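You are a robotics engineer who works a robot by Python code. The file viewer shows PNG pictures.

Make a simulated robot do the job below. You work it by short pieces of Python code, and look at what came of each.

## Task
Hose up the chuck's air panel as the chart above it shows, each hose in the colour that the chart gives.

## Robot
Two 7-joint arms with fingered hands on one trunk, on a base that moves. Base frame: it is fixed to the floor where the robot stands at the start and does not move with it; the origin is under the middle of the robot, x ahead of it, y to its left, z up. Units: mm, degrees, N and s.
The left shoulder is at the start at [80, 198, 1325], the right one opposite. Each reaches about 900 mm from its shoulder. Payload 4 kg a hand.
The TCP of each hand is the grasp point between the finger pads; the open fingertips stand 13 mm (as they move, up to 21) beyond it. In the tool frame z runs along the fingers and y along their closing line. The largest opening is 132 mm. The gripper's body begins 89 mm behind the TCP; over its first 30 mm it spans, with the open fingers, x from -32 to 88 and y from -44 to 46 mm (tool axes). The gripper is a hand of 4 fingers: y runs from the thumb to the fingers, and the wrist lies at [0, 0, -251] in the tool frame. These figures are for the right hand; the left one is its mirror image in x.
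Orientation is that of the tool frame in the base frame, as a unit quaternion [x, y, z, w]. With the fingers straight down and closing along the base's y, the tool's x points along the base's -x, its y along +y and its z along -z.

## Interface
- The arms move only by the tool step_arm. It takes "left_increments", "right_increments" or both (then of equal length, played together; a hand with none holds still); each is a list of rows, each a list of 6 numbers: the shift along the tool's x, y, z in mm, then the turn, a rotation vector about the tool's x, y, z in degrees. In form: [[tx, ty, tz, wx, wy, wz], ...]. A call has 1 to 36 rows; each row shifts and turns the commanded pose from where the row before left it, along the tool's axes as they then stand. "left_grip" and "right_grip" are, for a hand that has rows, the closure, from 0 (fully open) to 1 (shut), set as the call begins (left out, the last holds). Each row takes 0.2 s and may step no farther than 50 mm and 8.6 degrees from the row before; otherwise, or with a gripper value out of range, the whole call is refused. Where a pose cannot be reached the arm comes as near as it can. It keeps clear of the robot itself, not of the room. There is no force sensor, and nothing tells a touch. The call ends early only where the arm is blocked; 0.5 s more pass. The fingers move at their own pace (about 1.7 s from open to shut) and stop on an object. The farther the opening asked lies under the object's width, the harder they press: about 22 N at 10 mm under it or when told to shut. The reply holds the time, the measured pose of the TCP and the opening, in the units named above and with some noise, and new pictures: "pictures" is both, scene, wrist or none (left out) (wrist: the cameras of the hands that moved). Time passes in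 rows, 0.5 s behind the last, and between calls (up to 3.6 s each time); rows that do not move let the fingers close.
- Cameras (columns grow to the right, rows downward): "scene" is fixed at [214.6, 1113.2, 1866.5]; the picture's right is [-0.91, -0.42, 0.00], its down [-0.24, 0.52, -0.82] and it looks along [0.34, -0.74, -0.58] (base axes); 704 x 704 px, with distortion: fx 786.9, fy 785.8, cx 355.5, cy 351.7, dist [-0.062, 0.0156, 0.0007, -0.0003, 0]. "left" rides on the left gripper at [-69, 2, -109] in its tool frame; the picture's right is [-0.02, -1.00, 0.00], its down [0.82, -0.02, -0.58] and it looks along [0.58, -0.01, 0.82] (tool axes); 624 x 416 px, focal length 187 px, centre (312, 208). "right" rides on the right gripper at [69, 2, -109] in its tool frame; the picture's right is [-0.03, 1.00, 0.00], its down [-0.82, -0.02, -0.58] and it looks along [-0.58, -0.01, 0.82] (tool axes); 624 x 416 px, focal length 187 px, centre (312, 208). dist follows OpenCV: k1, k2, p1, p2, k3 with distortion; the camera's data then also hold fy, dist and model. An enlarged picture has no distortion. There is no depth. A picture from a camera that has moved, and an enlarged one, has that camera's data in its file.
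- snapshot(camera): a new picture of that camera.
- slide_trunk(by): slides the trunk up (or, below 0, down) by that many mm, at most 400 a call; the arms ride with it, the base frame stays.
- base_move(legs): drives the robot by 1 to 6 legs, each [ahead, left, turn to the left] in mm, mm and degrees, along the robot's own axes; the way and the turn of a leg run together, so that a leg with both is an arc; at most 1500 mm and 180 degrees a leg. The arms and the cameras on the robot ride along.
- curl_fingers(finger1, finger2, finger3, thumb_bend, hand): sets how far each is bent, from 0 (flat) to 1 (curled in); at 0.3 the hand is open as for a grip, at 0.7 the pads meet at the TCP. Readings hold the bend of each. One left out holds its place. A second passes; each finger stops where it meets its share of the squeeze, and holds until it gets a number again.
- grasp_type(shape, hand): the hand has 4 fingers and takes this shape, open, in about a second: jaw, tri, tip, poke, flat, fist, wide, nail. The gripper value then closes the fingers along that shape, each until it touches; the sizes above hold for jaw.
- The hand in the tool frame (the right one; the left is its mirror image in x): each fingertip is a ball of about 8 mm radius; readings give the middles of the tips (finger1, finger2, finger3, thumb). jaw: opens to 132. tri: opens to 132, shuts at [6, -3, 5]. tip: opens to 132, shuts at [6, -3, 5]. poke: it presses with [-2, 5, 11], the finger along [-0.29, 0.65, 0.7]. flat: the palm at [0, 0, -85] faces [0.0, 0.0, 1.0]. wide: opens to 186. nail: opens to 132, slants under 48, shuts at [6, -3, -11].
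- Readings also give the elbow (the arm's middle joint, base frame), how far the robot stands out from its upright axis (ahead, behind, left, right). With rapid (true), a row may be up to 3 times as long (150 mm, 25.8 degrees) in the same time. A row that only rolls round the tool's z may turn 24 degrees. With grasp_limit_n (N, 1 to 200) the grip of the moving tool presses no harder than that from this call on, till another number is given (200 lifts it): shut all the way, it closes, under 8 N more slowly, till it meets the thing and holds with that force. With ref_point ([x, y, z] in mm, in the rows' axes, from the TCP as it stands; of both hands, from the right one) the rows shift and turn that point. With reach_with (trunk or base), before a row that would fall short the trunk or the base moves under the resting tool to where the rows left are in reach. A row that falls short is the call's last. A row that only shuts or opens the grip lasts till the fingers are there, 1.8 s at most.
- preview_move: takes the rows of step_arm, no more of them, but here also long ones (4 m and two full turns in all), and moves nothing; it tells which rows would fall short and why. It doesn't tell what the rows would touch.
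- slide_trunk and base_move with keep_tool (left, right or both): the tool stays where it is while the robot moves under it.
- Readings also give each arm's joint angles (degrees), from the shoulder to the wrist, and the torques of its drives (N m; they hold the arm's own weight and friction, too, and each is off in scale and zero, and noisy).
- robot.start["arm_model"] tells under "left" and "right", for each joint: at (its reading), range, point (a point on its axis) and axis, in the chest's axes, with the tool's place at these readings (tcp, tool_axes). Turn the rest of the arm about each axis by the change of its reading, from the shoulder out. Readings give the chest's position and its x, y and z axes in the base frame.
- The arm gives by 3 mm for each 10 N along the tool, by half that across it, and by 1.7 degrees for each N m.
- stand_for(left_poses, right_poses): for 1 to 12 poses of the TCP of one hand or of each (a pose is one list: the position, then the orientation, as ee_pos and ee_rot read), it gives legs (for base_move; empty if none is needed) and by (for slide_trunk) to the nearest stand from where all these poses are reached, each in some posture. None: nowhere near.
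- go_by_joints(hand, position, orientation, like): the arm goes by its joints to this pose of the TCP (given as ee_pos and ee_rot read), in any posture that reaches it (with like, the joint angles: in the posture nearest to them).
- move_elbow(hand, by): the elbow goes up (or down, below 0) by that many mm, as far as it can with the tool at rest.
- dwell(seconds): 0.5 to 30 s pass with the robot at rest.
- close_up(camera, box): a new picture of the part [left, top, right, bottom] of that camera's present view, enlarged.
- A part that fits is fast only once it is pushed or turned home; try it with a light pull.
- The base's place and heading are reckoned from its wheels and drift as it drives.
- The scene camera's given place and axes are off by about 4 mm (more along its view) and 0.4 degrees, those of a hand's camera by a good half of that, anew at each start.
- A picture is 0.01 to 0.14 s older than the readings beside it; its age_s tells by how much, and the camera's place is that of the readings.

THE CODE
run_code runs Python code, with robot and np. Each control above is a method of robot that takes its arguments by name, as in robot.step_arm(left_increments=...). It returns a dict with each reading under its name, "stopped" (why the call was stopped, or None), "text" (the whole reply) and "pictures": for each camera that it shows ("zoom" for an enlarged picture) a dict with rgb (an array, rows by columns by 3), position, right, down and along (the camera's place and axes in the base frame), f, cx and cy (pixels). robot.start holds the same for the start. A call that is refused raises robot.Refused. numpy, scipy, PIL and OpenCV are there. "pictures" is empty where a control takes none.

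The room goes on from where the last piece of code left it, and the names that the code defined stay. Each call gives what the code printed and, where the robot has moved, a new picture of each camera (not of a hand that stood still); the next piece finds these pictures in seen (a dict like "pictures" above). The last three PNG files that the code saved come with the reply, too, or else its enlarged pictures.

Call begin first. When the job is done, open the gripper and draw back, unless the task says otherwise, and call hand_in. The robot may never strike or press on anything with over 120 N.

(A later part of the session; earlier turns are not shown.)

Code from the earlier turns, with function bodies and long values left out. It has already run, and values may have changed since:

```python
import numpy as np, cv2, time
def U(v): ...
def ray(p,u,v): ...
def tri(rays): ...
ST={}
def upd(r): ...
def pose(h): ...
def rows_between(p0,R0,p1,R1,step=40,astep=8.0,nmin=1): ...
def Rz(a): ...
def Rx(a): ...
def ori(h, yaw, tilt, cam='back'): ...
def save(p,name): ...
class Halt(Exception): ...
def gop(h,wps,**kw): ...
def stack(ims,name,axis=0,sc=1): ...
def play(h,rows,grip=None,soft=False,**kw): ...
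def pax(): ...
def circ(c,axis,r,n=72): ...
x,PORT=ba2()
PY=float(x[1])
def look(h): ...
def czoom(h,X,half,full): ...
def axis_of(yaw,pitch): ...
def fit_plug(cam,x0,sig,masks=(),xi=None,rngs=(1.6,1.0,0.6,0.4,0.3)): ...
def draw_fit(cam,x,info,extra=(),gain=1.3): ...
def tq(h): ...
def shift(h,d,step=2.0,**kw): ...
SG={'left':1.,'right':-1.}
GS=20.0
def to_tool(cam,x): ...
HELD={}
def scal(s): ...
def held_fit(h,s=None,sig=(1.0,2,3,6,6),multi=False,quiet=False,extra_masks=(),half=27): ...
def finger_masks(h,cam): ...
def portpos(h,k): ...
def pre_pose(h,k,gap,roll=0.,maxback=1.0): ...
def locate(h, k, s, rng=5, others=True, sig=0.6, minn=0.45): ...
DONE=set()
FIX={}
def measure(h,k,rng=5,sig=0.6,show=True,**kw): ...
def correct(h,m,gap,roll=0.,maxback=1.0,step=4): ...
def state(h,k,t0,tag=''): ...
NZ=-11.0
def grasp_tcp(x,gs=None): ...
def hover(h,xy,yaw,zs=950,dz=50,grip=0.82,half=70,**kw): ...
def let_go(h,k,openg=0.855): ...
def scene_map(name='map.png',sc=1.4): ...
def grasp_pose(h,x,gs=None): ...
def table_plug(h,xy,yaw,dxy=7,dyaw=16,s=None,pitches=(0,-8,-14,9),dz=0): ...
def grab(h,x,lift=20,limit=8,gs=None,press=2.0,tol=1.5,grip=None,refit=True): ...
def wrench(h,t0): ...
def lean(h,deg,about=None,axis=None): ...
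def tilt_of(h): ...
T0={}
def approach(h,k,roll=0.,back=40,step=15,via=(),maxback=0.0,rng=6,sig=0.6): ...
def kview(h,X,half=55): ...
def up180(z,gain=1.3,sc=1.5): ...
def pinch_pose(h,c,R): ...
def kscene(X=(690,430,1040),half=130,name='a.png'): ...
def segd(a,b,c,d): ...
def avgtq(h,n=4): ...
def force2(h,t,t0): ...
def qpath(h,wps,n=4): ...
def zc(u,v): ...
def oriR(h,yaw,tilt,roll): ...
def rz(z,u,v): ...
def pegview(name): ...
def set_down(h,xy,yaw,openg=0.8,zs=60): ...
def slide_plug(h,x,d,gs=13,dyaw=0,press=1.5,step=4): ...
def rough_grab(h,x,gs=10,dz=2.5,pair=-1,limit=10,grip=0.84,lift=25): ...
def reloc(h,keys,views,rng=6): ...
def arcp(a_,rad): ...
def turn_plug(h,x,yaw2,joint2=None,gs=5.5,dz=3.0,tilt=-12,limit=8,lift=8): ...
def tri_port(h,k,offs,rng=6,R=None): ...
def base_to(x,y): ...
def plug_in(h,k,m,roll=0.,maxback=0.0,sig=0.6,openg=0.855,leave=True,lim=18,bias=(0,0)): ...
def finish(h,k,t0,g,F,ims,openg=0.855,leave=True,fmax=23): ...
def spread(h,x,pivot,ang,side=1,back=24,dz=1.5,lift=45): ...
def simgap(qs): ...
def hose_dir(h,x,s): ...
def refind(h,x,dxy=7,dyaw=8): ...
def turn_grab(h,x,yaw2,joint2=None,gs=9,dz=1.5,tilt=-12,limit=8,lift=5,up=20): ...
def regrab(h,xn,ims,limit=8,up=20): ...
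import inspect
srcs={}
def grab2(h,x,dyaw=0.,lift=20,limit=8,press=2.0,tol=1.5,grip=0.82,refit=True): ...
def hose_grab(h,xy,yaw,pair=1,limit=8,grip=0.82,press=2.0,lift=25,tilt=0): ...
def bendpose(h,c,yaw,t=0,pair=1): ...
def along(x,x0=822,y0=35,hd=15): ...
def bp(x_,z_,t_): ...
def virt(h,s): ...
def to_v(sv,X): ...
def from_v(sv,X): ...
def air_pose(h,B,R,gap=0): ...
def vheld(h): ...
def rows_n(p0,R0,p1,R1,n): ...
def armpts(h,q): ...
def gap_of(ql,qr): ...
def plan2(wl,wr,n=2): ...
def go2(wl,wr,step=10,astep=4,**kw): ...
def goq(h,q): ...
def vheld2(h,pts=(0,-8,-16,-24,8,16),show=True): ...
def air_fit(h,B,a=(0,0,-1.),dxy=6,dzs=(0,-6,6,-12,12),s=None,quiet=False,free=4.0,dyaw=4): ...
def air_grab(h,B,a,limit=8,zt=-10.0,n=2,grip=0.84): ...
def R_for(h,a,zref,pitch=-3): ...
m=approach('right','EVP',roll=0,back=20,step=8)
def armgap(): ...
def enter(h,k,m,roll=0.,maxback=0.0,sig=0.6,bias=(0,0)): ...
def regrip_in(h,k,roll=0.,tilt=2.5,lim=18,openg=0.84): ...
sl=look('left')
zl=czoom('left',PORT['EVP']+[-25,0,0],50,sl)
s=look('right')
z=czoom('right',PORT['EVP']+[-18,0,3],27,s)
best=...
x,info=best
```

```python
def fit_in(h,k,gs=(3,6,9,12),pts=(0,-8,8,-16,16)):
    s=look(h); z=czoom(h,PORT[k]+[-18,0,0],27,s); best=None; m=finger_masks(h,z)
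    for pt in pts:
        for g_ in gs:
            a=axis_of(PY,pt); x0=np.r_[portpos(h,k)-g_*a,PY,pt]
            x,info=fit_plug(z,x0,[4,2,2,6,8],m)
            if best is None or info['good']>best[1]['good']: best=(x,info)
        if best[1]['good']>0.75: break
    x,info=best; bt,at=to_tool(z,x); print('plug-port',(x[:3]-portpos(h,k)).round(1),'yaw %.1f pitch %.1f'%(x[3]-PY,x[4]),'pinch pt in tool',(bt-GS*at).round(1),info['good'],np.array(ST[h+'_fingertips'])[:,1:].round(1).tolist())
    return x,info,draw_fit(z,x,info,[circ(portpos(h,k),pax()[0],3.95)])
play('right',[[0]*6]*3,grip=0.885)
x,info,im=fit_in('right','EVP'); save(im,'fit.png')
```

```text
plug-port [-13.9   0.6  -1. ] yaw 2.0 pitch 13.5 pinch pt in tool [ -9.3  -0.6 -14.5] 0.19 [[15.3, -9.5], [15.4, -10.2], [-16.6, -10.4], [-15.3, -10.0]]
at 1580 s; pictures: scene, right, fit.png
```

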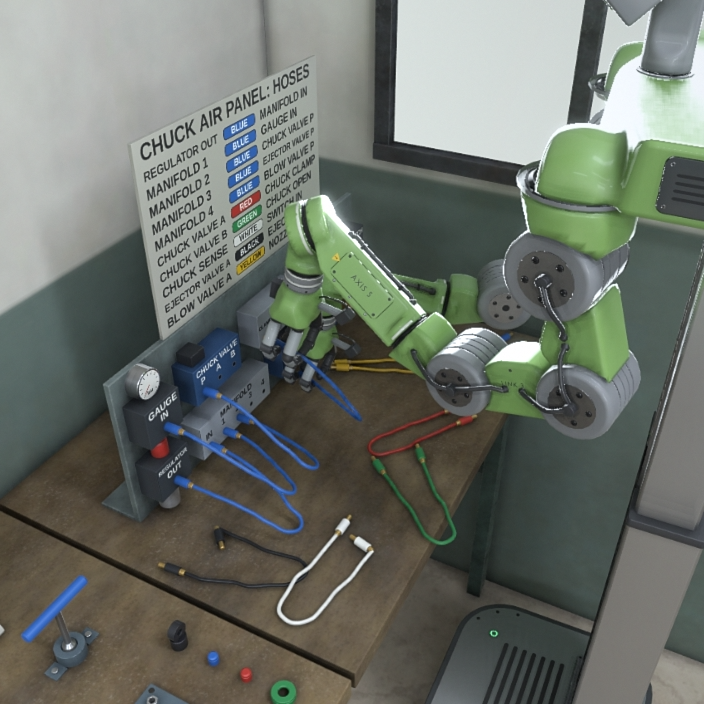

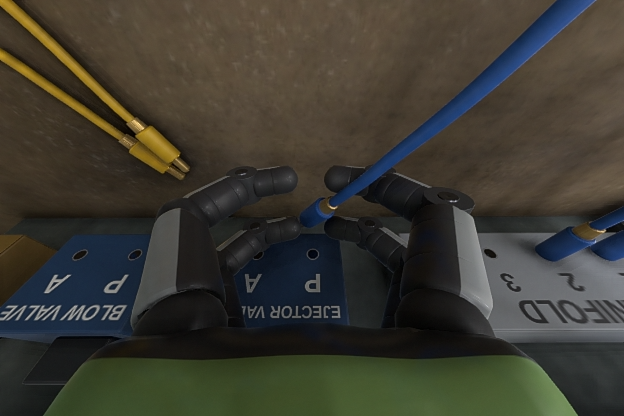

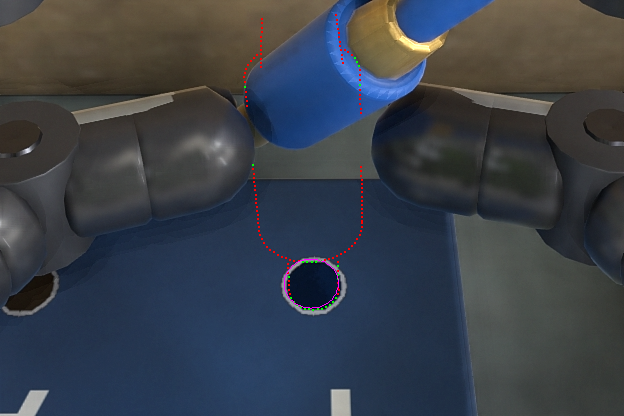

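```python
go2([([775,190,1170],ori('left',0,22))],[([800,40,940],ori('right',0,12))],step=6,astep=4,right_grip=0.55)
gop('left',[([792,150,1270],ori('left',0,38)),([805,110,1410],ori('left',0,57))],step=8,astep=3,verbose=False)
vheld2('left'); kscene(np.array([770,80,1120.]),150,'a.png')
```

```text
off [ 1.4 -0.5 -1.2] [-1.2 -0.4 -1.1]
left [ 37.3   0.5 -13.9] [-1.2  3.4] 0.75 [  7.6  11.6 -12.1 -10.3]
at 1592 s; pictures: scene, right, left, a.png
```

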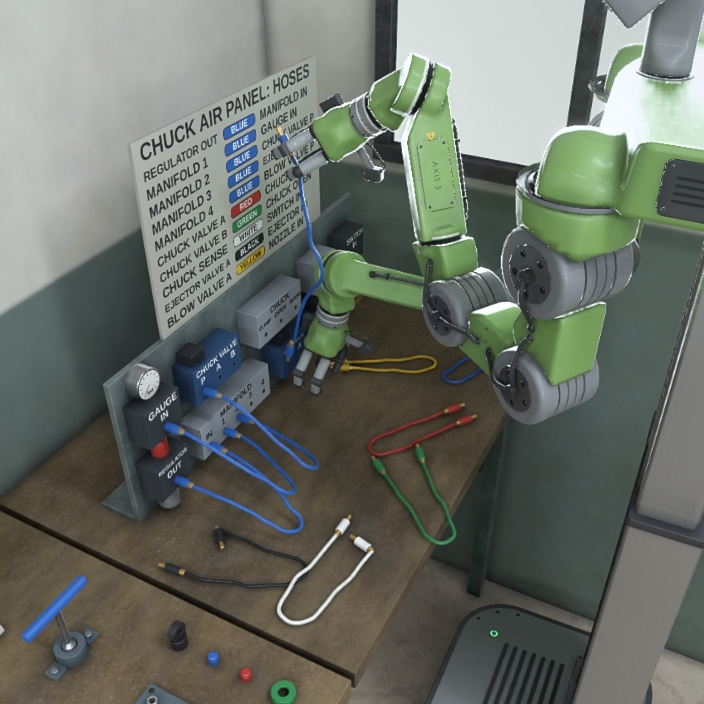

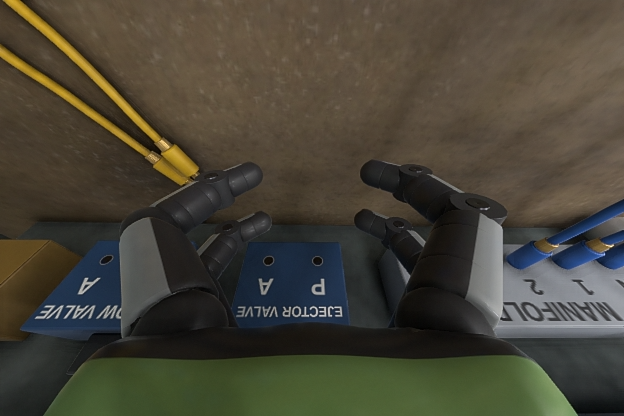

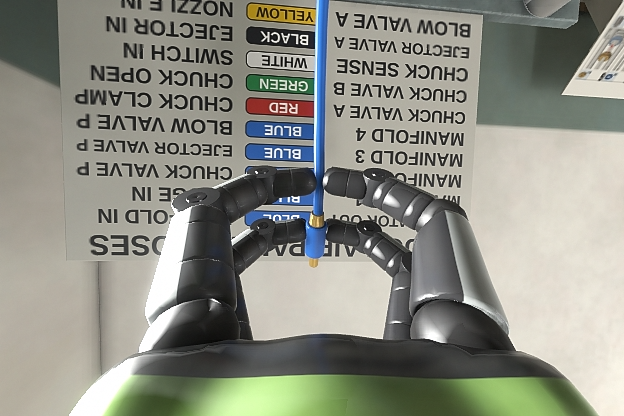

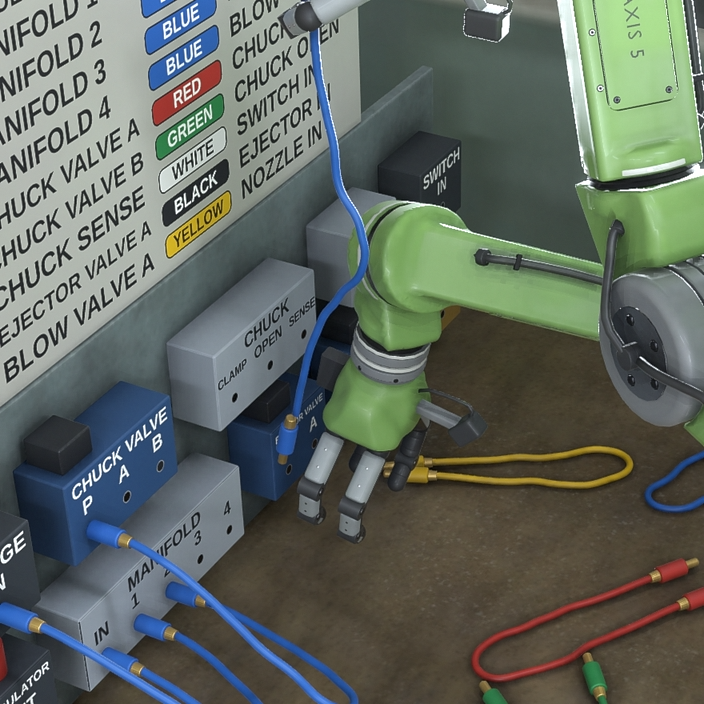

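```python
Rr=ori('right',-100,-88)
w=[([765,-30,975],ori('right',-20,5)),([750,-80,1030],ori('right',-80,-25)),([745,-50,1065],ori('right',-100,-62)),([748,10,1085],Rr)]
print(qpath('right',w,1).round(0)); gop('right',w,step=15,astep=6,verbose=False,grip=0.8)
print(qpath('left',[([780,100,1410],ori('left',0,60))],1).round(0))
gop('left',[([780,100,1410],ori('left',0,60))],step=3,astep=2,verbose=False)
upd(robot.dwell(seconds=5))
sr=look('right'); zr=czoom('right',np.array([770,110,1080.]),70,sr); save(zr,'a.png'); zs=scal(kscene(np.array([770,110,1080.]),45,'b.png'))
```

```text
[[ -13.   -8.   54.   62.   44. -130.  -12.    0.]
 [   9.  -11.   81.   31.   77. -138.   39.    0.]
 [  22.  -21.   82.   29.  106. -127.   38.    0.]
 [  18.  -18.   72.   24.  128. -122.   29.    0.]]
[[ -38.   -2.   81.   84.   15. -134.  -29.    0.]]
at 1610 s; pictures: scene, right, left, a.png, b.png
```

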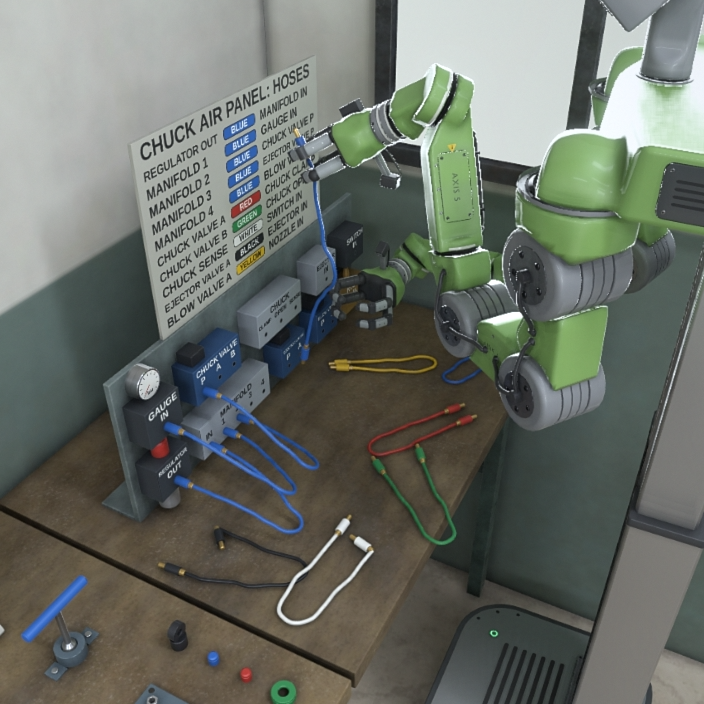

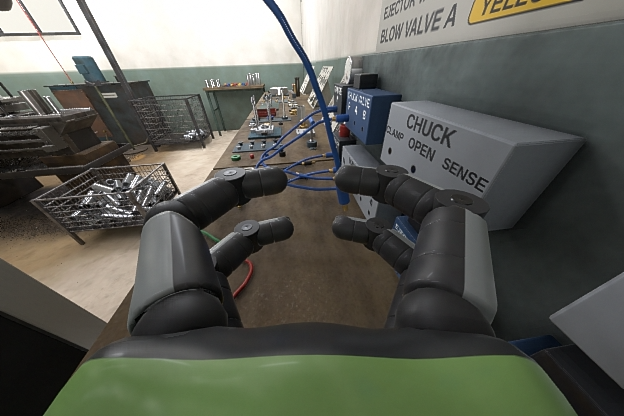

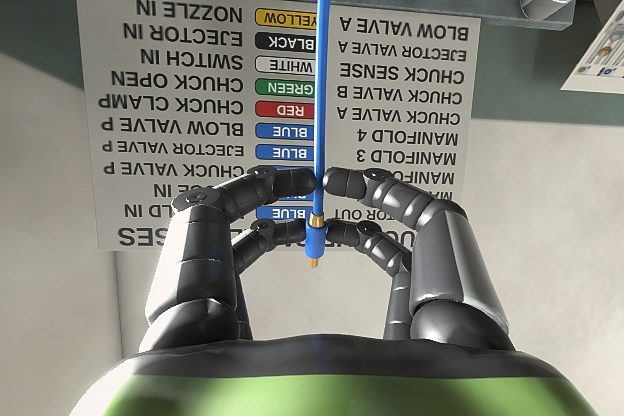

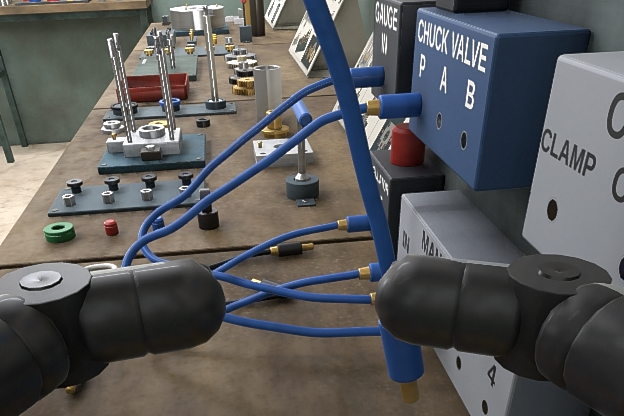

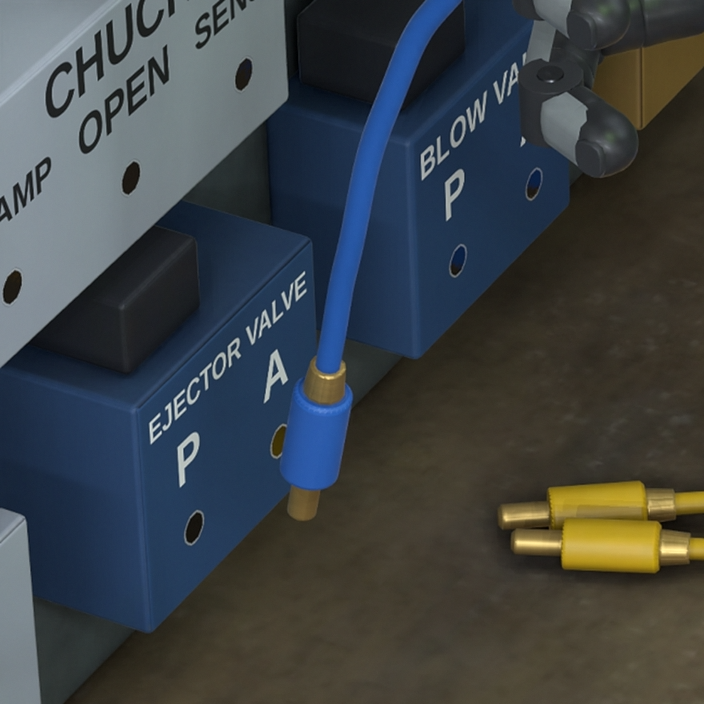

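```python
T,r1=tri([ray(zr,411,399),ray(zs,302,513)]); Hh,r2=tri([ray(zr,380,240),ray(zs,352,250)]); print(T,r1)
shift('left',[-30,0,0],step=2.5); upd(robot.dwell(seconds=4))
a=U(np.array([0.17,0,-1])); B=T+[-30,0,0]-14*a
gop('right',[(air_pose('right',B,Rr,50),Rr)],step=8,astep=5,verbose=False)
B,a,info,im=air_fit('right',B,a,dxy=10,dzs=(0,-8,8,-16,16),free=8,dyaw=6); save(im,'fit.png'); print(a)
```

```text
[ 804.74   87.39 1005.94] [0.31 0.31]
hanging [ 773.    95.7 1019. ] tool [-38.7   0.5  46.4] ang [12.3 -2.9] good 0.77
[ 0.21 -0.02 -0.98]
at 1620 s; pictures: scene, right, left, fit.png
```

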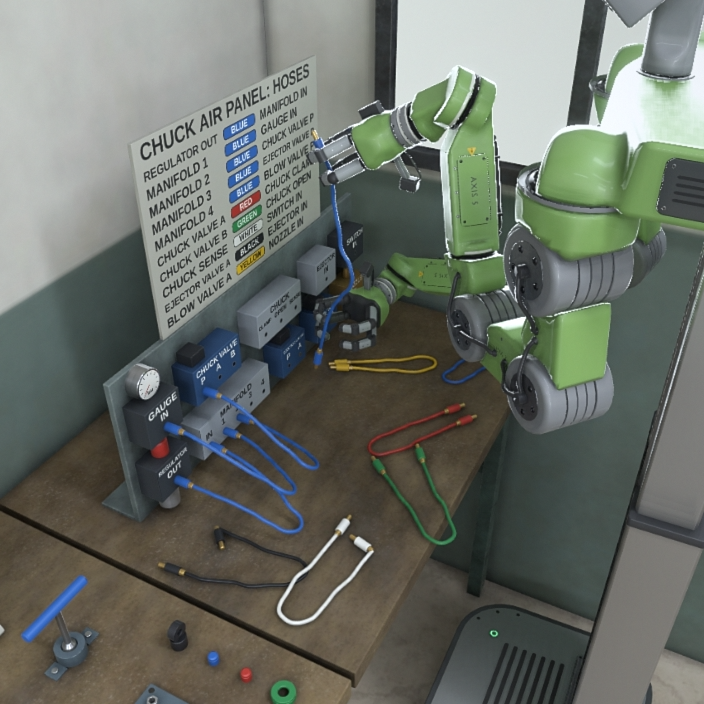

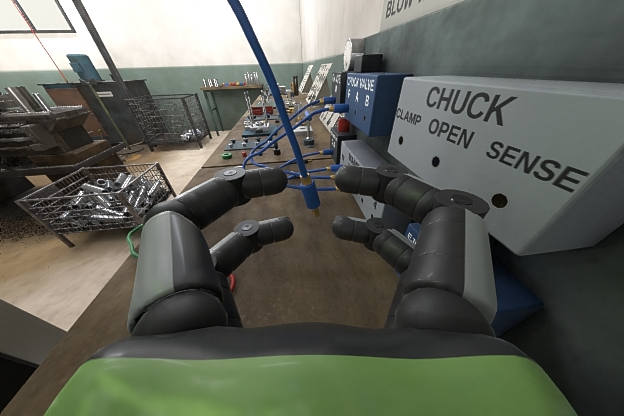

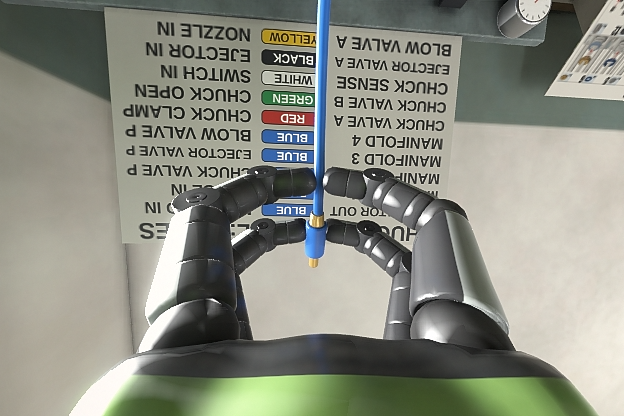

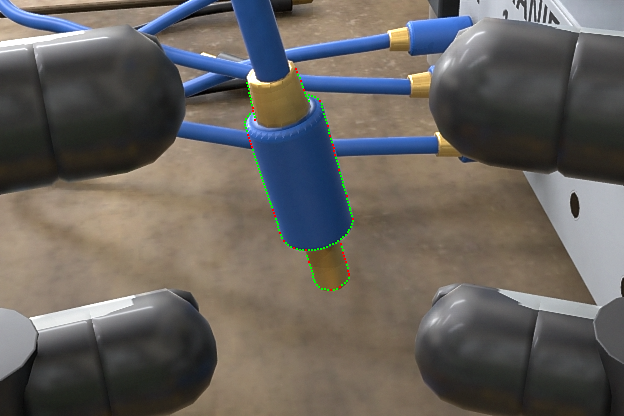

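```python
Rr2=R_for('right',a,pose('right')[1][:,2],-3)
gop('right',[(air_pose('right',B,Rr2,45),Rr2),(air_pose('right',B,Rr2,15),Rr2)],step=6,astep=5,verbose=False)
B,a,info,im=air_fit('right',B,a,dxy=5); save(im,'a.png')
if info['good']>0.55: air_grab('right',B,a,zt=-9.2)
```

```text
hanging [ 773.6   93.8 1019.1] tool [-38.3   0.5   3. ] ang [-0.1 -4.5] good 0.68
hanging [ 772.1   88.4 1019.5] tool [-38.4  -0.3 -14. ] ang [ 0.  -3.5] good 0.68
hanging [ 772.1   88.4 1019.5] tool [-38.3  -0.3 -14. ] ang [ 0.  -3.6] good 0.71
hanging [ 772.9   89.7 1019.3] tool [-37.4  -0.8  -6.7] ang [ 0.  -3.8] good 0.69
hanging [ 773.    89.8 1019.2] tool [-37.5  -0.8  -6.6] ang [ 0.  -3.7] good 0.7
residual [ 0.46 -0.25  1.02]
held: shoulder [-37.15  -0.31  -1.45] yaw 0.7 pitch -6.3 good 0.62 tips [  6.9  12.4 -13.2  -9.6]
at 1627 s; pictures: scene, right, a.png, fit.png
```

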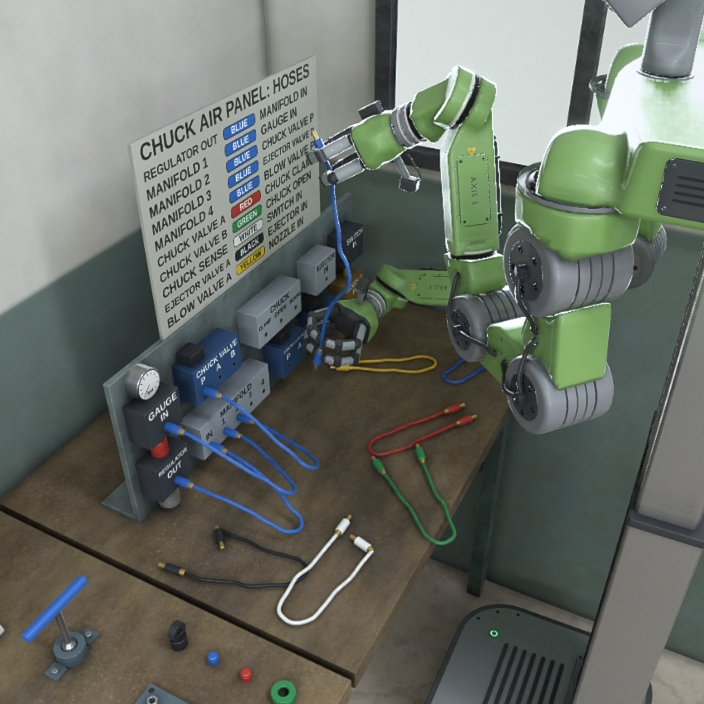

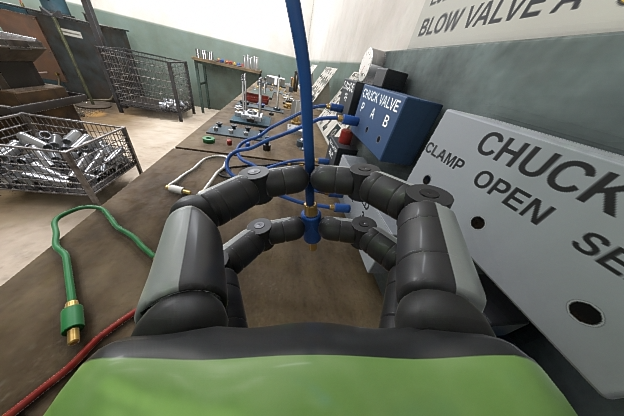

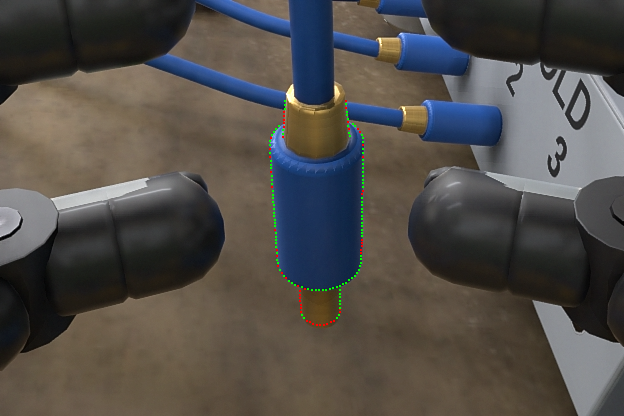

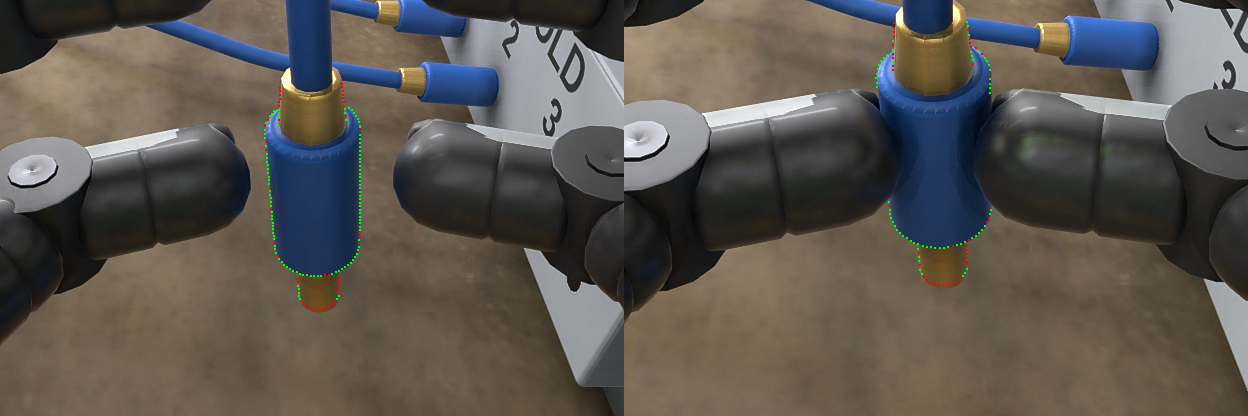

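```python
open('/workdir/runs/start0/lib26.py','w').write('''
def air_still(h,B,a,tol=0.5,maxn=6,dxy=4):
    for it in range(maxn):
        Bs=[];As=[]
        for k in range(4):
            B2,a2,info,im=air_fit(h,B,a,dxy=dxy,dzs=(0,-4,4,-8,8),free=2,dyaw=2,quiet=True)
            if info['good']>0.5: Bs.append(B2); As.append(a2)
            if k<3: play(h,[[0]*6]*(1+k%2))
        if len(Bs)<3: save(im,'fit.png'); raise Halt('lost in air')
        Bs=np.array(Bs); B=Bs.mean(0); a=U(np.mean(As,0)); sd=Bs.std(0); s=look(h)
        print('still?',B.round(1),sd.round(2),'tool',(s['R'].T@(B-s['p'])).round(1))
        if sd.max()<tol: break
        upd(robot.dwell(seconds=5))
    return B,a,im
def air_grab(h,B,a,limit=8,zt=-9.7,n=3,grip=0.84):
    ims=[]; play(h,[[0]*6]*2,grip=grip)
    for it in range(n+1):
        s=look(h); at=s['R'].T@a; tgt=np.array([SG[h]*18,0.5*SG[h],zt])+GS*at; d=s['R'].T@(B-s['p'])-tgt
        if it>0 and abs(d[2])<0.7 and abs(d[1])<1.5 and abs(d[0])<1.5: break
        if it==n: print('residual',d); break
        shift(h,s['R']@d,step=4); B,a,im=air_still(h,B,a)
    ims.append(im); s=look(h); HELD[h]=(s['R'].T@(B-s['p']),s['R'].T@a)
    play(h,[[0]*6]*6,grip=1.0,grasp_limit_n=limit)
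    x,info,z=vheld(h); ims.append(draw_fit(z,x,info)); stack(ims,'fit.png',1)
    if info['good']<0.5: raise Halt('held fit poor')
''')
exec(open('/workdir/runs/start0/lib26.py').read())
p,R=pose('right'); Bh=p+R@HELD['right'][0]; print(Bh)
shift('right',np.array([773,91.5,1019.2])-Bh,step=2); play('right',[[0]*6]*4,grip=0.84)
B=np.array([773,91.5,1019.2]); B,a,im=air_still('right',B,a)
air_grab('right',B,a)
```

```text
[ 774.42   94.7  1019.73]
still? [ 773.2   89.3 1018.6] [0.07 0.26 0.06] tool [-37.2   0.5  -2.6]
still? [ 772.    90.  1018.8] [0.03 0.06 0.09] tool [-38.   -0.2  -7.7]
still? [ 772.7   89.7 1018.8] [0.05 0.11 0.1 ] tool [-37.3  -0.1  -9. ]
held: shoulder [-37.23   0.25 -11.14] yaw -0.2 pitch 0.3 good 0.7 tips [  8.3  11.9 -13.   -8.9]
at 1637 s; pictures: scene, fit.png
```

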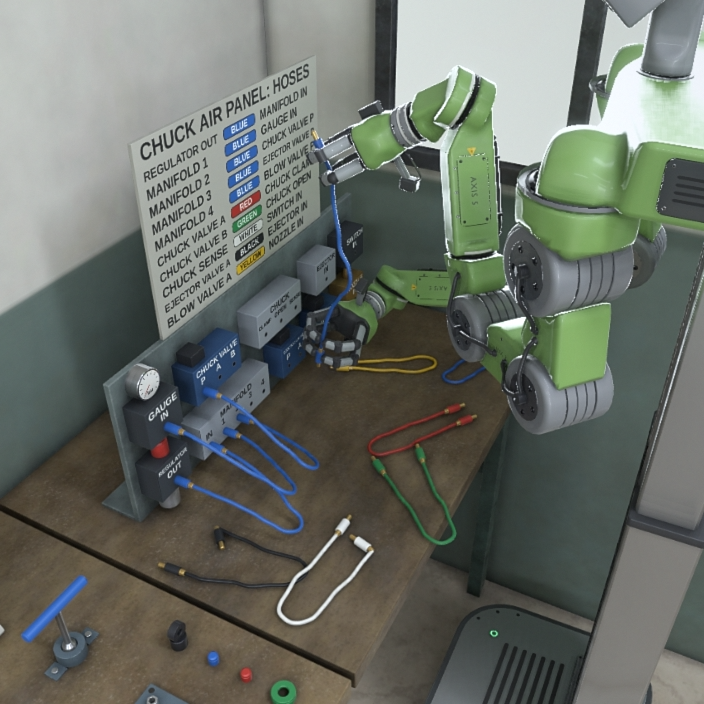

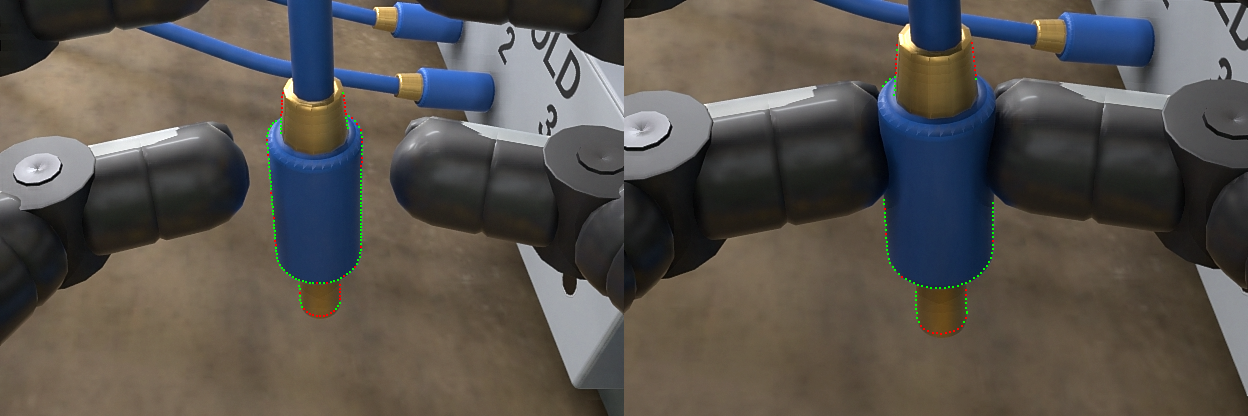

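```python
wl=[([780,125,1290],ori('left',0,42)),([785,135,1150],ori('left',0,20)),([775,150,1000],oriR('left',0,3,8))]
wr=[([752,10,1055],ori('right',-80,-45)),([755,-55,1020],ori('right',-35,-2)),([765,-75,990],ori('right',0,3))]
plan2(wl,wr,1)
for a_,b_ in zip(wl,wr): go2([a_],[b_],step=12,astep=5)
held_fit('right'); held_fit('left')
m=approach('left','M3',roll=14,back=20,step=8); print(armgap(),ST['left_joint angles'])
kscene(np.array([790,130,1000.]),100,'a.png')
```

```text
[ -29.  -16.   85.   79.   32. -139.  -20.    0.] [   6.   -8.   81.   21.   93. -133.   40.    0.] gap 248
[ -22.  -14.   80.   62.   46. -140.  -18.    0.] [  -7.  -11.   72.   47.   56. -141.    7.    0.] gap 194
[ -21.   -3.   61.   47.   40. -133.  -21.    0.] [  -5.  -10.   59.   59.   49. -133.  -36.    0.] gap 190
off [ 1.7  2.3 -1.7] [ 0.  -1.6  2.5]
off [-0.7  0.1  1.7] [ 1.8  0.5 -0.2]
off [ 0.2 -0.7  0.1] [-2.5  0.4  0.1]
held: shoulder [-37.13   0.39 -10.77] yaw 0.5 pitch 0.4 good 0.63 tips [  7.3  11.9 -13.   -8.9]
held: shoulder [ 37.31   0.56 -14.08] yaw -1.5 pitch 3.3 good 0.82 tips [  7.6  11.6 -12.1 -10.3]
held: shoulder [ 36.54   0.61 -14.72] yaw -2.0 pitch 3.1 good 0.79 tips [  7.6  11.6 -12.1 -10.3]
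M3 gap 22.5 left -1.45 up -0.24 yaw -0.8 pitch 3.2 seen [('M3', np.float64(1.0), np.float64(4.02)), ('M4', np.float64(1.0), np.float64(4.02))] shift [-0.6   0.73  1.16]
(np.float64(202.00694778658163),) [-19.0, 5.2, 50.5, 39.1, 28.2, -121.8, -31.4]
at 1653 s; pictures: scene, right, left, fit.png, a.png
```

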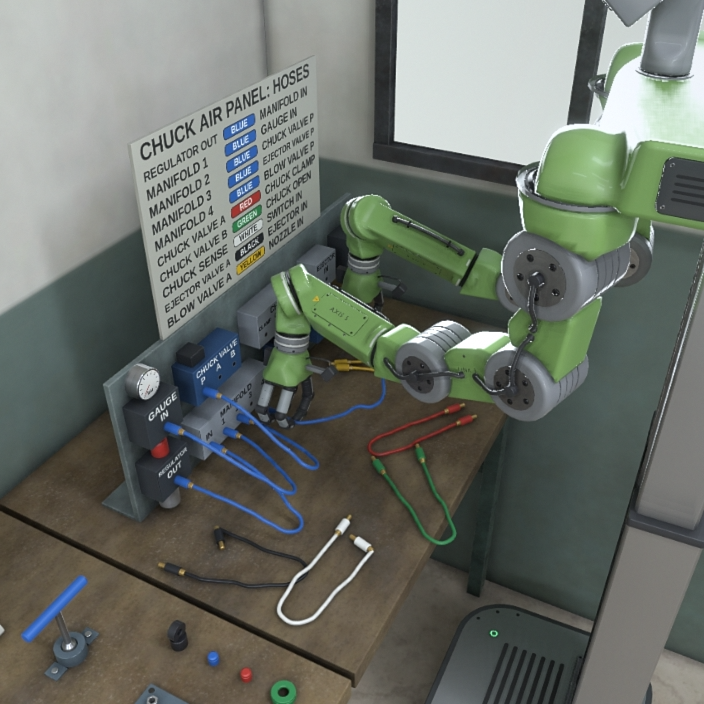

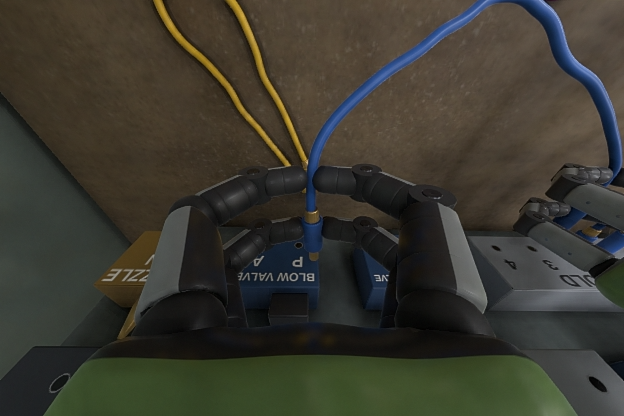

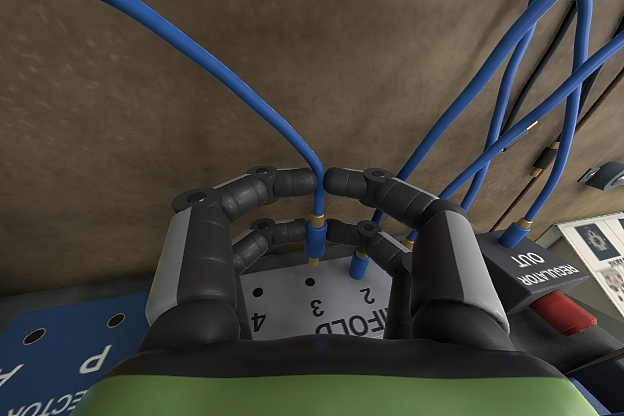

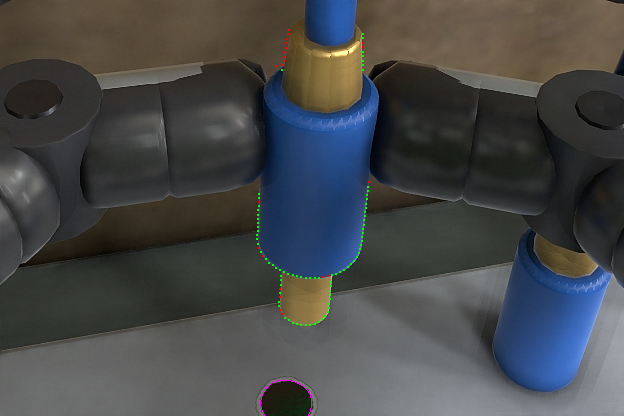

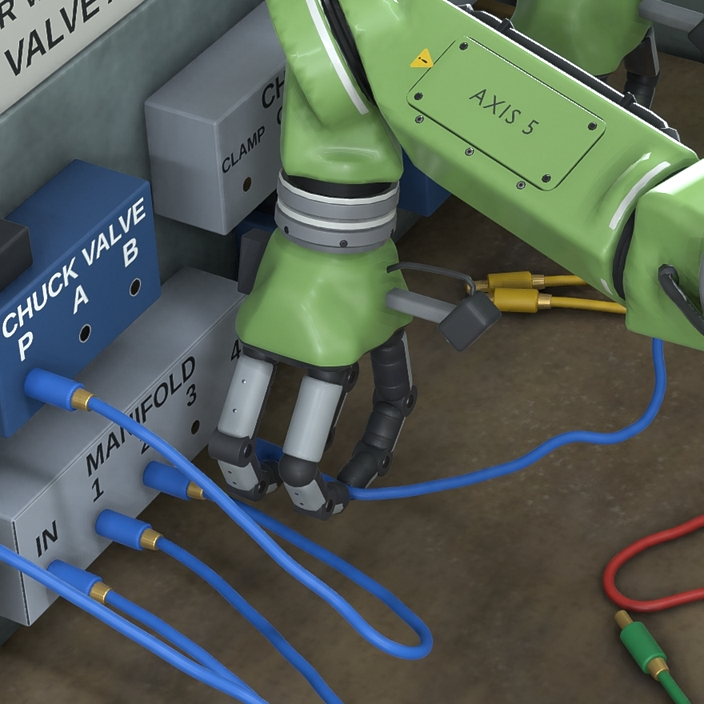

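```python
shift('right',[22,25,-5],step=6); print(armgap())
m=measure('left','M3')
plug_in('left','M3',m,roll=14,openg=0.86)
print(DONE)
```

```text
(np.float64(174.5060995336033),)
held: shoulder [ 36.3    0.61 -14.9 ] yaw -1.9 pitch 3.1 good 0.75 tips [  7.6  11.6 -12.1 -10.3]
M3 gap 23.4 left -1.70 up -0.22 yaw -0.7 pitch 3.3 seen [('M3', np.float64(1.0), np.float64(4.01)), ('M4', np.float64(1.0), np.float64(4.01))] shift [-0.25  0.01  1.2 ]
held: shoulder [ 36.26   0.63 -14.93] yaw -1.8 pitch 3.2 good 0.84 tips [  7.6  11.6 -12.1 -10.3]
M3 gap 9.5 left 0.01 up 0.59 yaw -0.7 pitch 3.4 seen [('M3', np.float64(1.0), np.float64(3.98)), ('M4', np.float64(1.0), np.float64(3.97))] shift [ 0.44 -0.16  0.23]
entered to face 7.6 in hand [ 35.9   0.8 -14.8] pitch 3.2 F [3.3 0.5 0.5] good 0.65
in to face 6.2 in hand [ 35.9   0.6 -15. ] pitch 3.6 F [ 8.   0.  -0.1] good 0.61
push to face 5.5 in hand [ 35.6   0.6 -14.9] pitch 2.7 F [11.7  0.6  0.2] good 0.62
push to face 4.5 in hand [ 35.3   0.5 -15.1] pitch 2.5 F [14.4  1.6 -0. ] good 0.61
push to face 1.2 in hand [ 35.2   0.6 -15. ] pitch 1.8 F [13.4  0.  -1.6] good 0.62
push to face 0.8 in hand [ 35.1   0.6 -14.9] pitch 1.6 F [17.1  0.9 -1.5] good 0.61
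ease to face 1.6 in hand [ 35.5   0.7 -14.8] pitch 1.0 F [1. 1. 1.] good 0.61
pull to face 1.3 in hand [ 35.9   0.9 -14.6] pitch 0.2 F [-5.9  1.1  0.4] good 0.6
rest to face 0.6 in hand [ 35.8   1.  -14.6] pitch 0.1 F [ 0.2  0.8 -0.2] good 0.65
seated M3 [ 0.   0.3  0.5  0.9 -0.7] 0.68
{'MIN', 'M1', 'GAUGE', 'CVP', 'M3', 'M2', 'REG'}
at 1671 s; pictures: scene, right, left, fit.png
```

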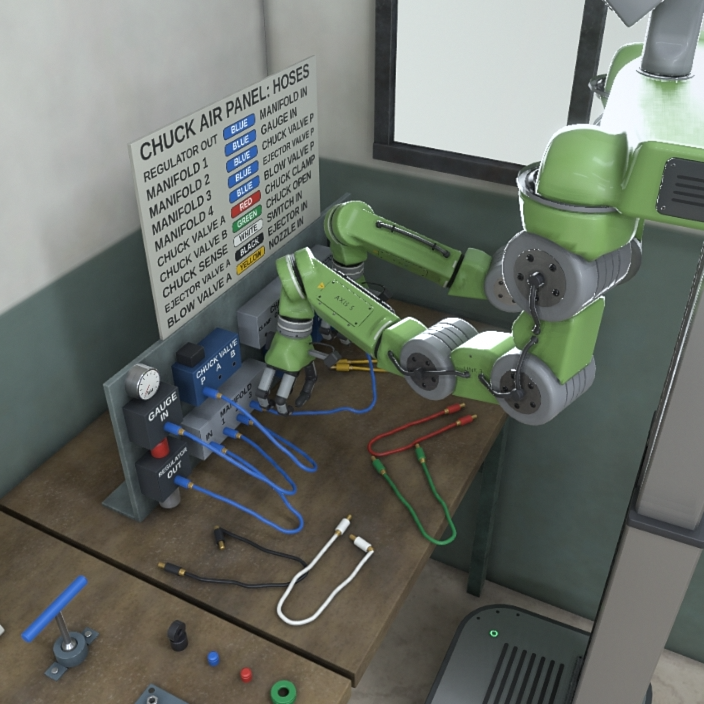

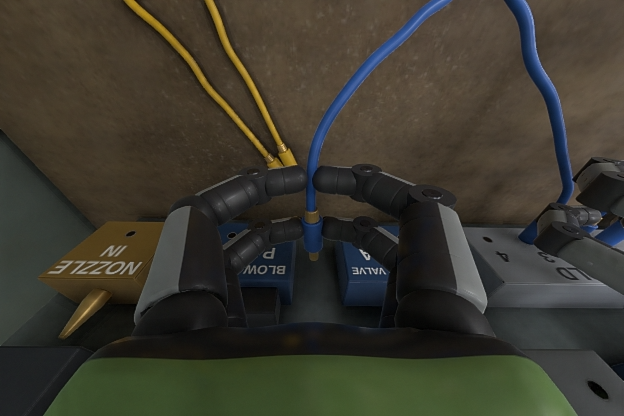

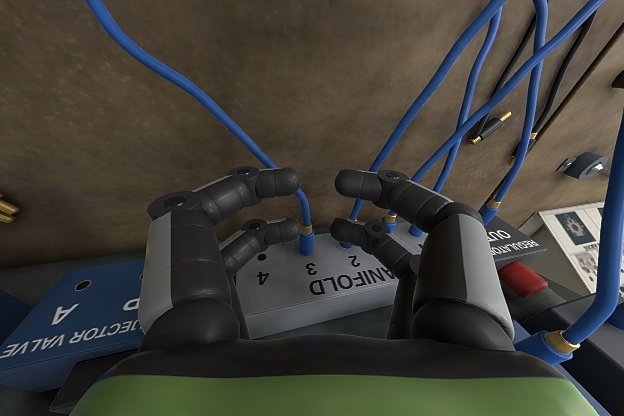

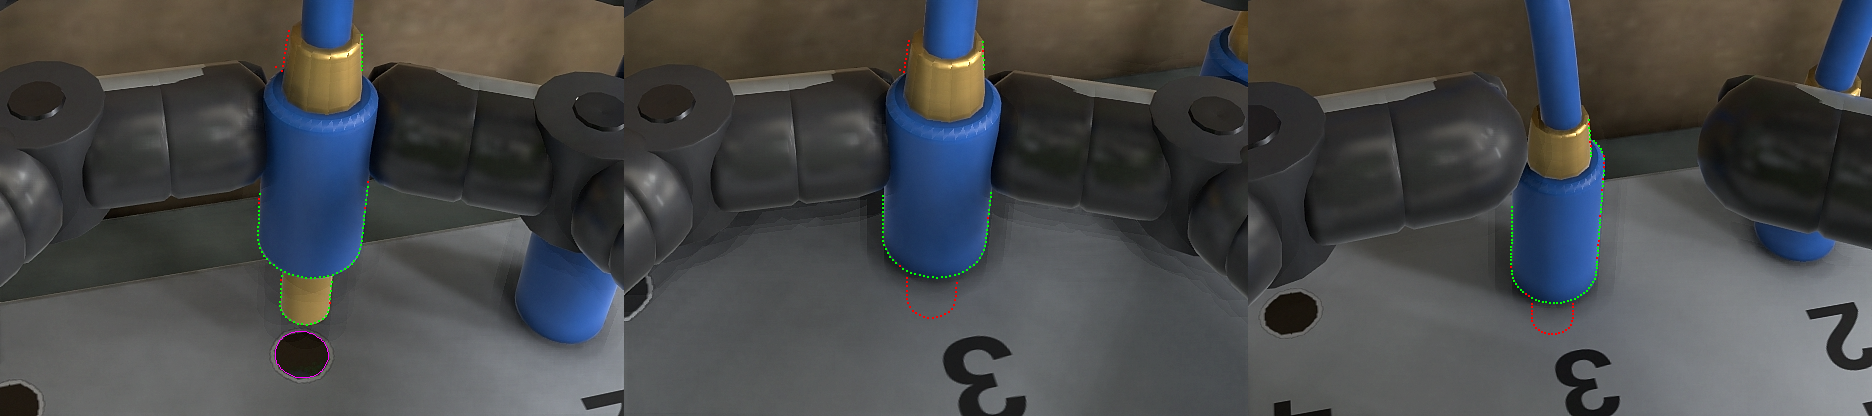

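```python
gop('left',[([780,165,1080],oriR('left',0,8,8)),([775,270,1150],ori('left',0,18))],step=15,astep=5,verbose=False,grip=0.82)
m=approach('right','EVP',roll=0,back=20,step=10); print(armgap())
plug_in('right','EVP',m,roll=0,openg=0.86); print(DONE)
```

```text
held: shoulder [-36.52   0.39 -11.18] yaw 0.6 pitch -0.1 good 0.67 tips [  7.3  11.9 -13.   -8.9]
EVP gap 23.1 left -0.70 up -1.83 yaw 0.2 pitch -0.3 seen [('EVP', np.float64(1.0), np.float64(4.0)), ('EVA', np.float64(1.0), np.float64(4.0))] shift [-0.4   0.79 -0.74]
(np.float64(221.8758075541928),)
held: shoulder [-36.46   0.38 -11.25] yaw 0.5 pitch -0.0 good 0.67 tips [  7.3  11.9 -13.   -8.9]
EVP gap 9.7 left 0.39 up 0.53 yaw 0.1 pitch -0.2 seen [('EVP', np.float64(1.0), np.float64(3.95)), ('EVA', np.float64(1.0), np.float64(3.95))] shift [0.96 0.57 0.03]
entered to face 8.7 in hand [-35.1   0.3 -10.8] pitch -10.1 F [ 4.2 -0.2  1.5] good 0.68
in to face 6.4 in hand [-35.    0.4 -11.4] pitch -4.7 F [ 4.3 -0.2  1.7] good 0.66
push to face 4.9 in hand [-34.9   0.6 -11.7] pitch -3.5 F [ 7.  -0.6  1.8] good 0.6
push to face 1.3 in hand [-34.7   0.6 -11.9] pitch -3.1 F [ 7.9 -0.6  2. ] good 0.6
push to face 1.2 in hand [-34.5   0.6 -12.1] pitch -2.5 F [ 9.7 -1.1  2.7] good 0.57
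push to face -0.1 in hand [-34.4   0.6 -12. ] pitch -2.7 F [13.1 -0.8  3.9] good 0.6
push to face -0.4 in hand [-34.2   0.5 -12. ] pitch -2.5 F [15.5 -1.1  3.4] good 0.61
ease to face -0.2 in hand [-34.6   0.5 -11.9] pitch -3.3 F [ 4.6 -0.7  3.8] good 0.61
pull to face -0.2 in hand [-34.9   0.5 -11.6] pitch -3.6 F [ 1.3 -0.4  4.3] good 0.65
pull to face 1.5 in hand [-34.9   0.6 -10.9] pitch -5.5 F [-2.   0.   2.9] good 0.63
pull to face 1.6 in hand [-35.1   0.6 -10.8] pitch -5.4 F [-5.1 -0.8  3.5] good 0.64
rest to face 0.4 in hand [-35.2   0.6 -10.9] pitch -5.0 F [ 0.3 -0.2  0.7] good 0.65
Traceback (most recent call last):
  File "code277", line 3, in <module>
    plug_in('right','EVP',m,roll=0,openg=0.86); print(DONE)
    ~~~~~~~^^^^^^^^^^^^^^^^^^^^^^^^^^^^^^^^^^^
Halt: not fast
at 1692 s; pictures: scene, right, left, fit.png
```

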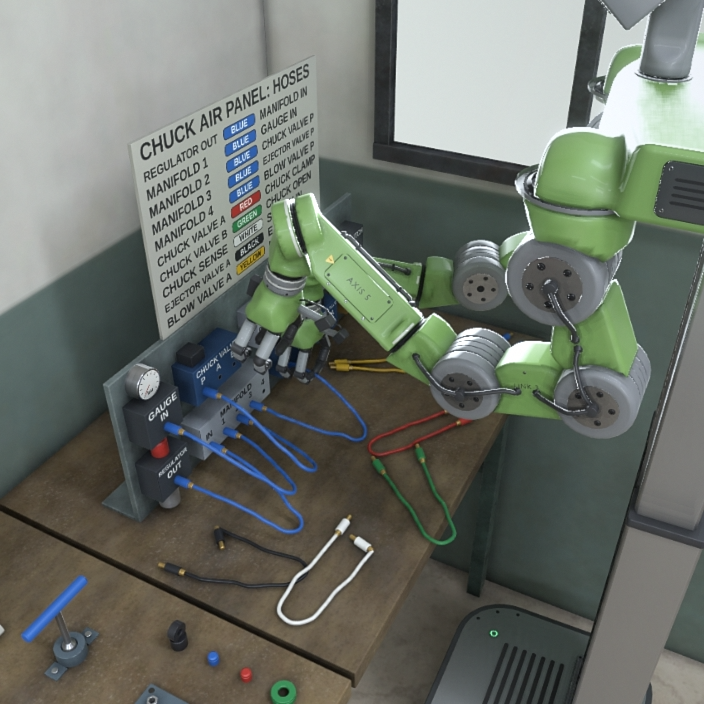

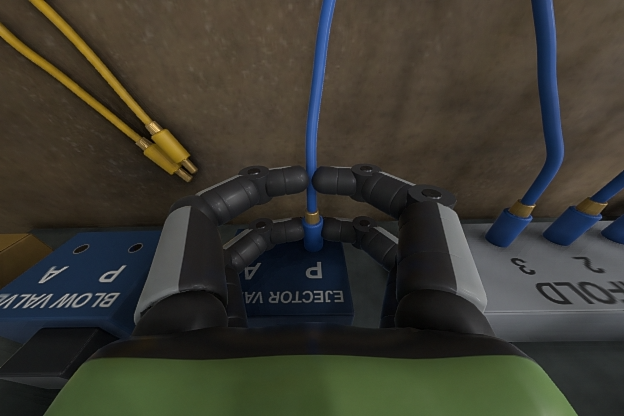

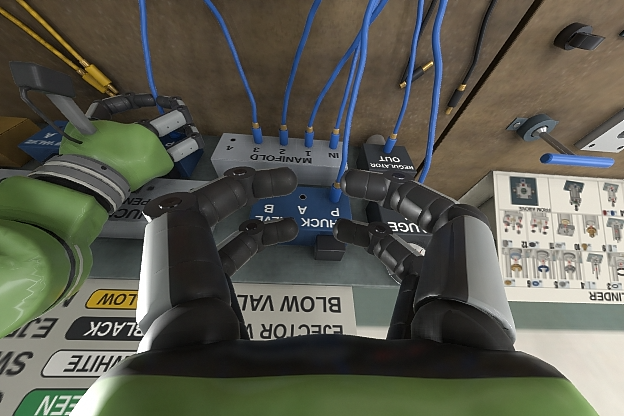

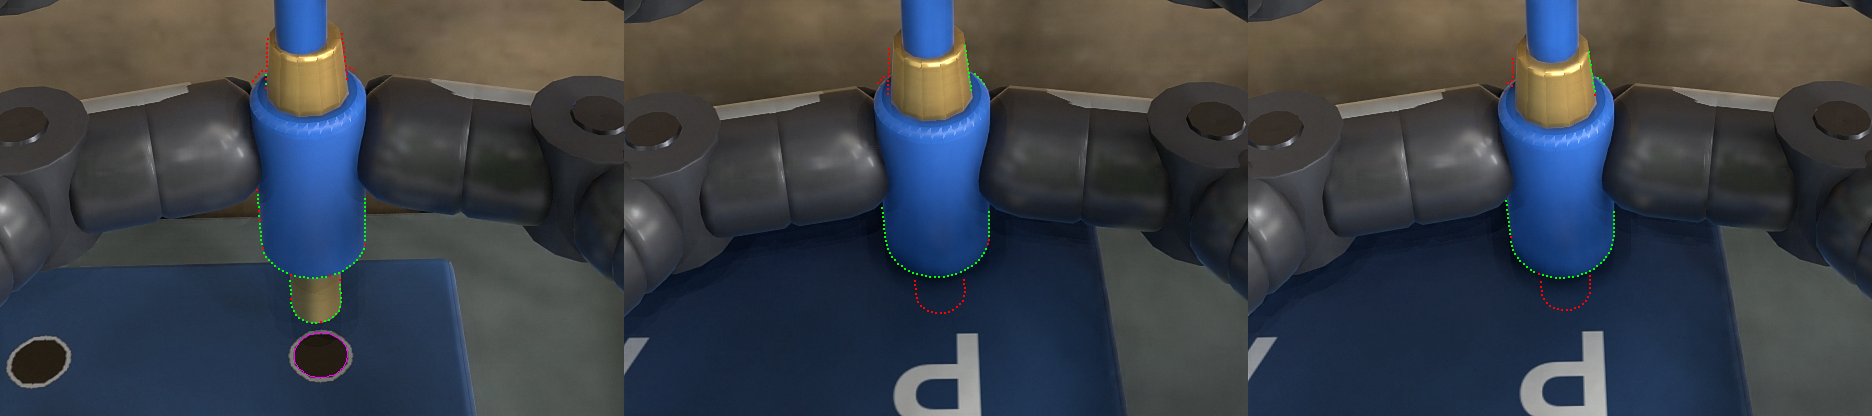

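```python
n_,ey,ez=pax(); t0=T0['right']; ims=[]
for d in (4,3,2):
    shift('right',d*n_,step=1.5); g,F,im=state('right','EVP',t0,'push')
    if F[0]>13: break
ims.append(im)
shift('right',-0.5*F[0]*n_); g,F,im=state('right','EVP',t0,'ease')
for i in range(6):
    if F[0]<-5 or g>3: break
    shift('right',-1.8*n_); g,F,im=state('right','EVP',t0,'pull')
ims.append(im)
shift('right',np.clip(-F[0]/1.7,0,3.5)*n_); g,F,im=state('right','EVP',t0,'rest'); ims.append(im); stack(ims,'fit.png',1)
```

```text
push to face 0.5 in hand [-35.1   0.7 -11.6] pitch -3.0 F [ 4.3 -0.8  1. ] good 0.65
push to face -0.3 in hand [-34.6   0.7 -11.8] pitch -2.3 F [10.1 -1.4  2.8] good 0.63
push to face -0.4 in hand [-34.4   0.6 -12. ] pitch -2.2 F [13.4 -0.8  2.2] good 0.6
ease to face -0.1 in hand [-34.8   0.6 -12. ] pitch -3.3 F [ 4.  -1.1  1.8] good 0.61
pull to face -0.1 in hand [-34.9   0.6 -11.9] pitch -3.4 F [ 0.8 -0.7  3.9] good 0.63
pull to face 0.6 in hand [-35.    0.6 -11.4] pitch -4.5 F [-2.5 -0.1  2.8] good 0.66
pull to face 0.6 in hand [-35.2   0.7 -11.2] pitch -4.9 F [-3.7 -0.4  0.1] good 0.67
pull to face 0.9 in hand [-35.5   0.6 -11. ] pitch -5.0 F [-6.7 -0.1  0. ] good 0.66
rest to face 1.3 in hand [-35.3   0.5 -11.1] pitch -4.6 F [-2.9  0.3  0.4] good 0.64
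at 1698 s; pictures: scene, fit.png
```

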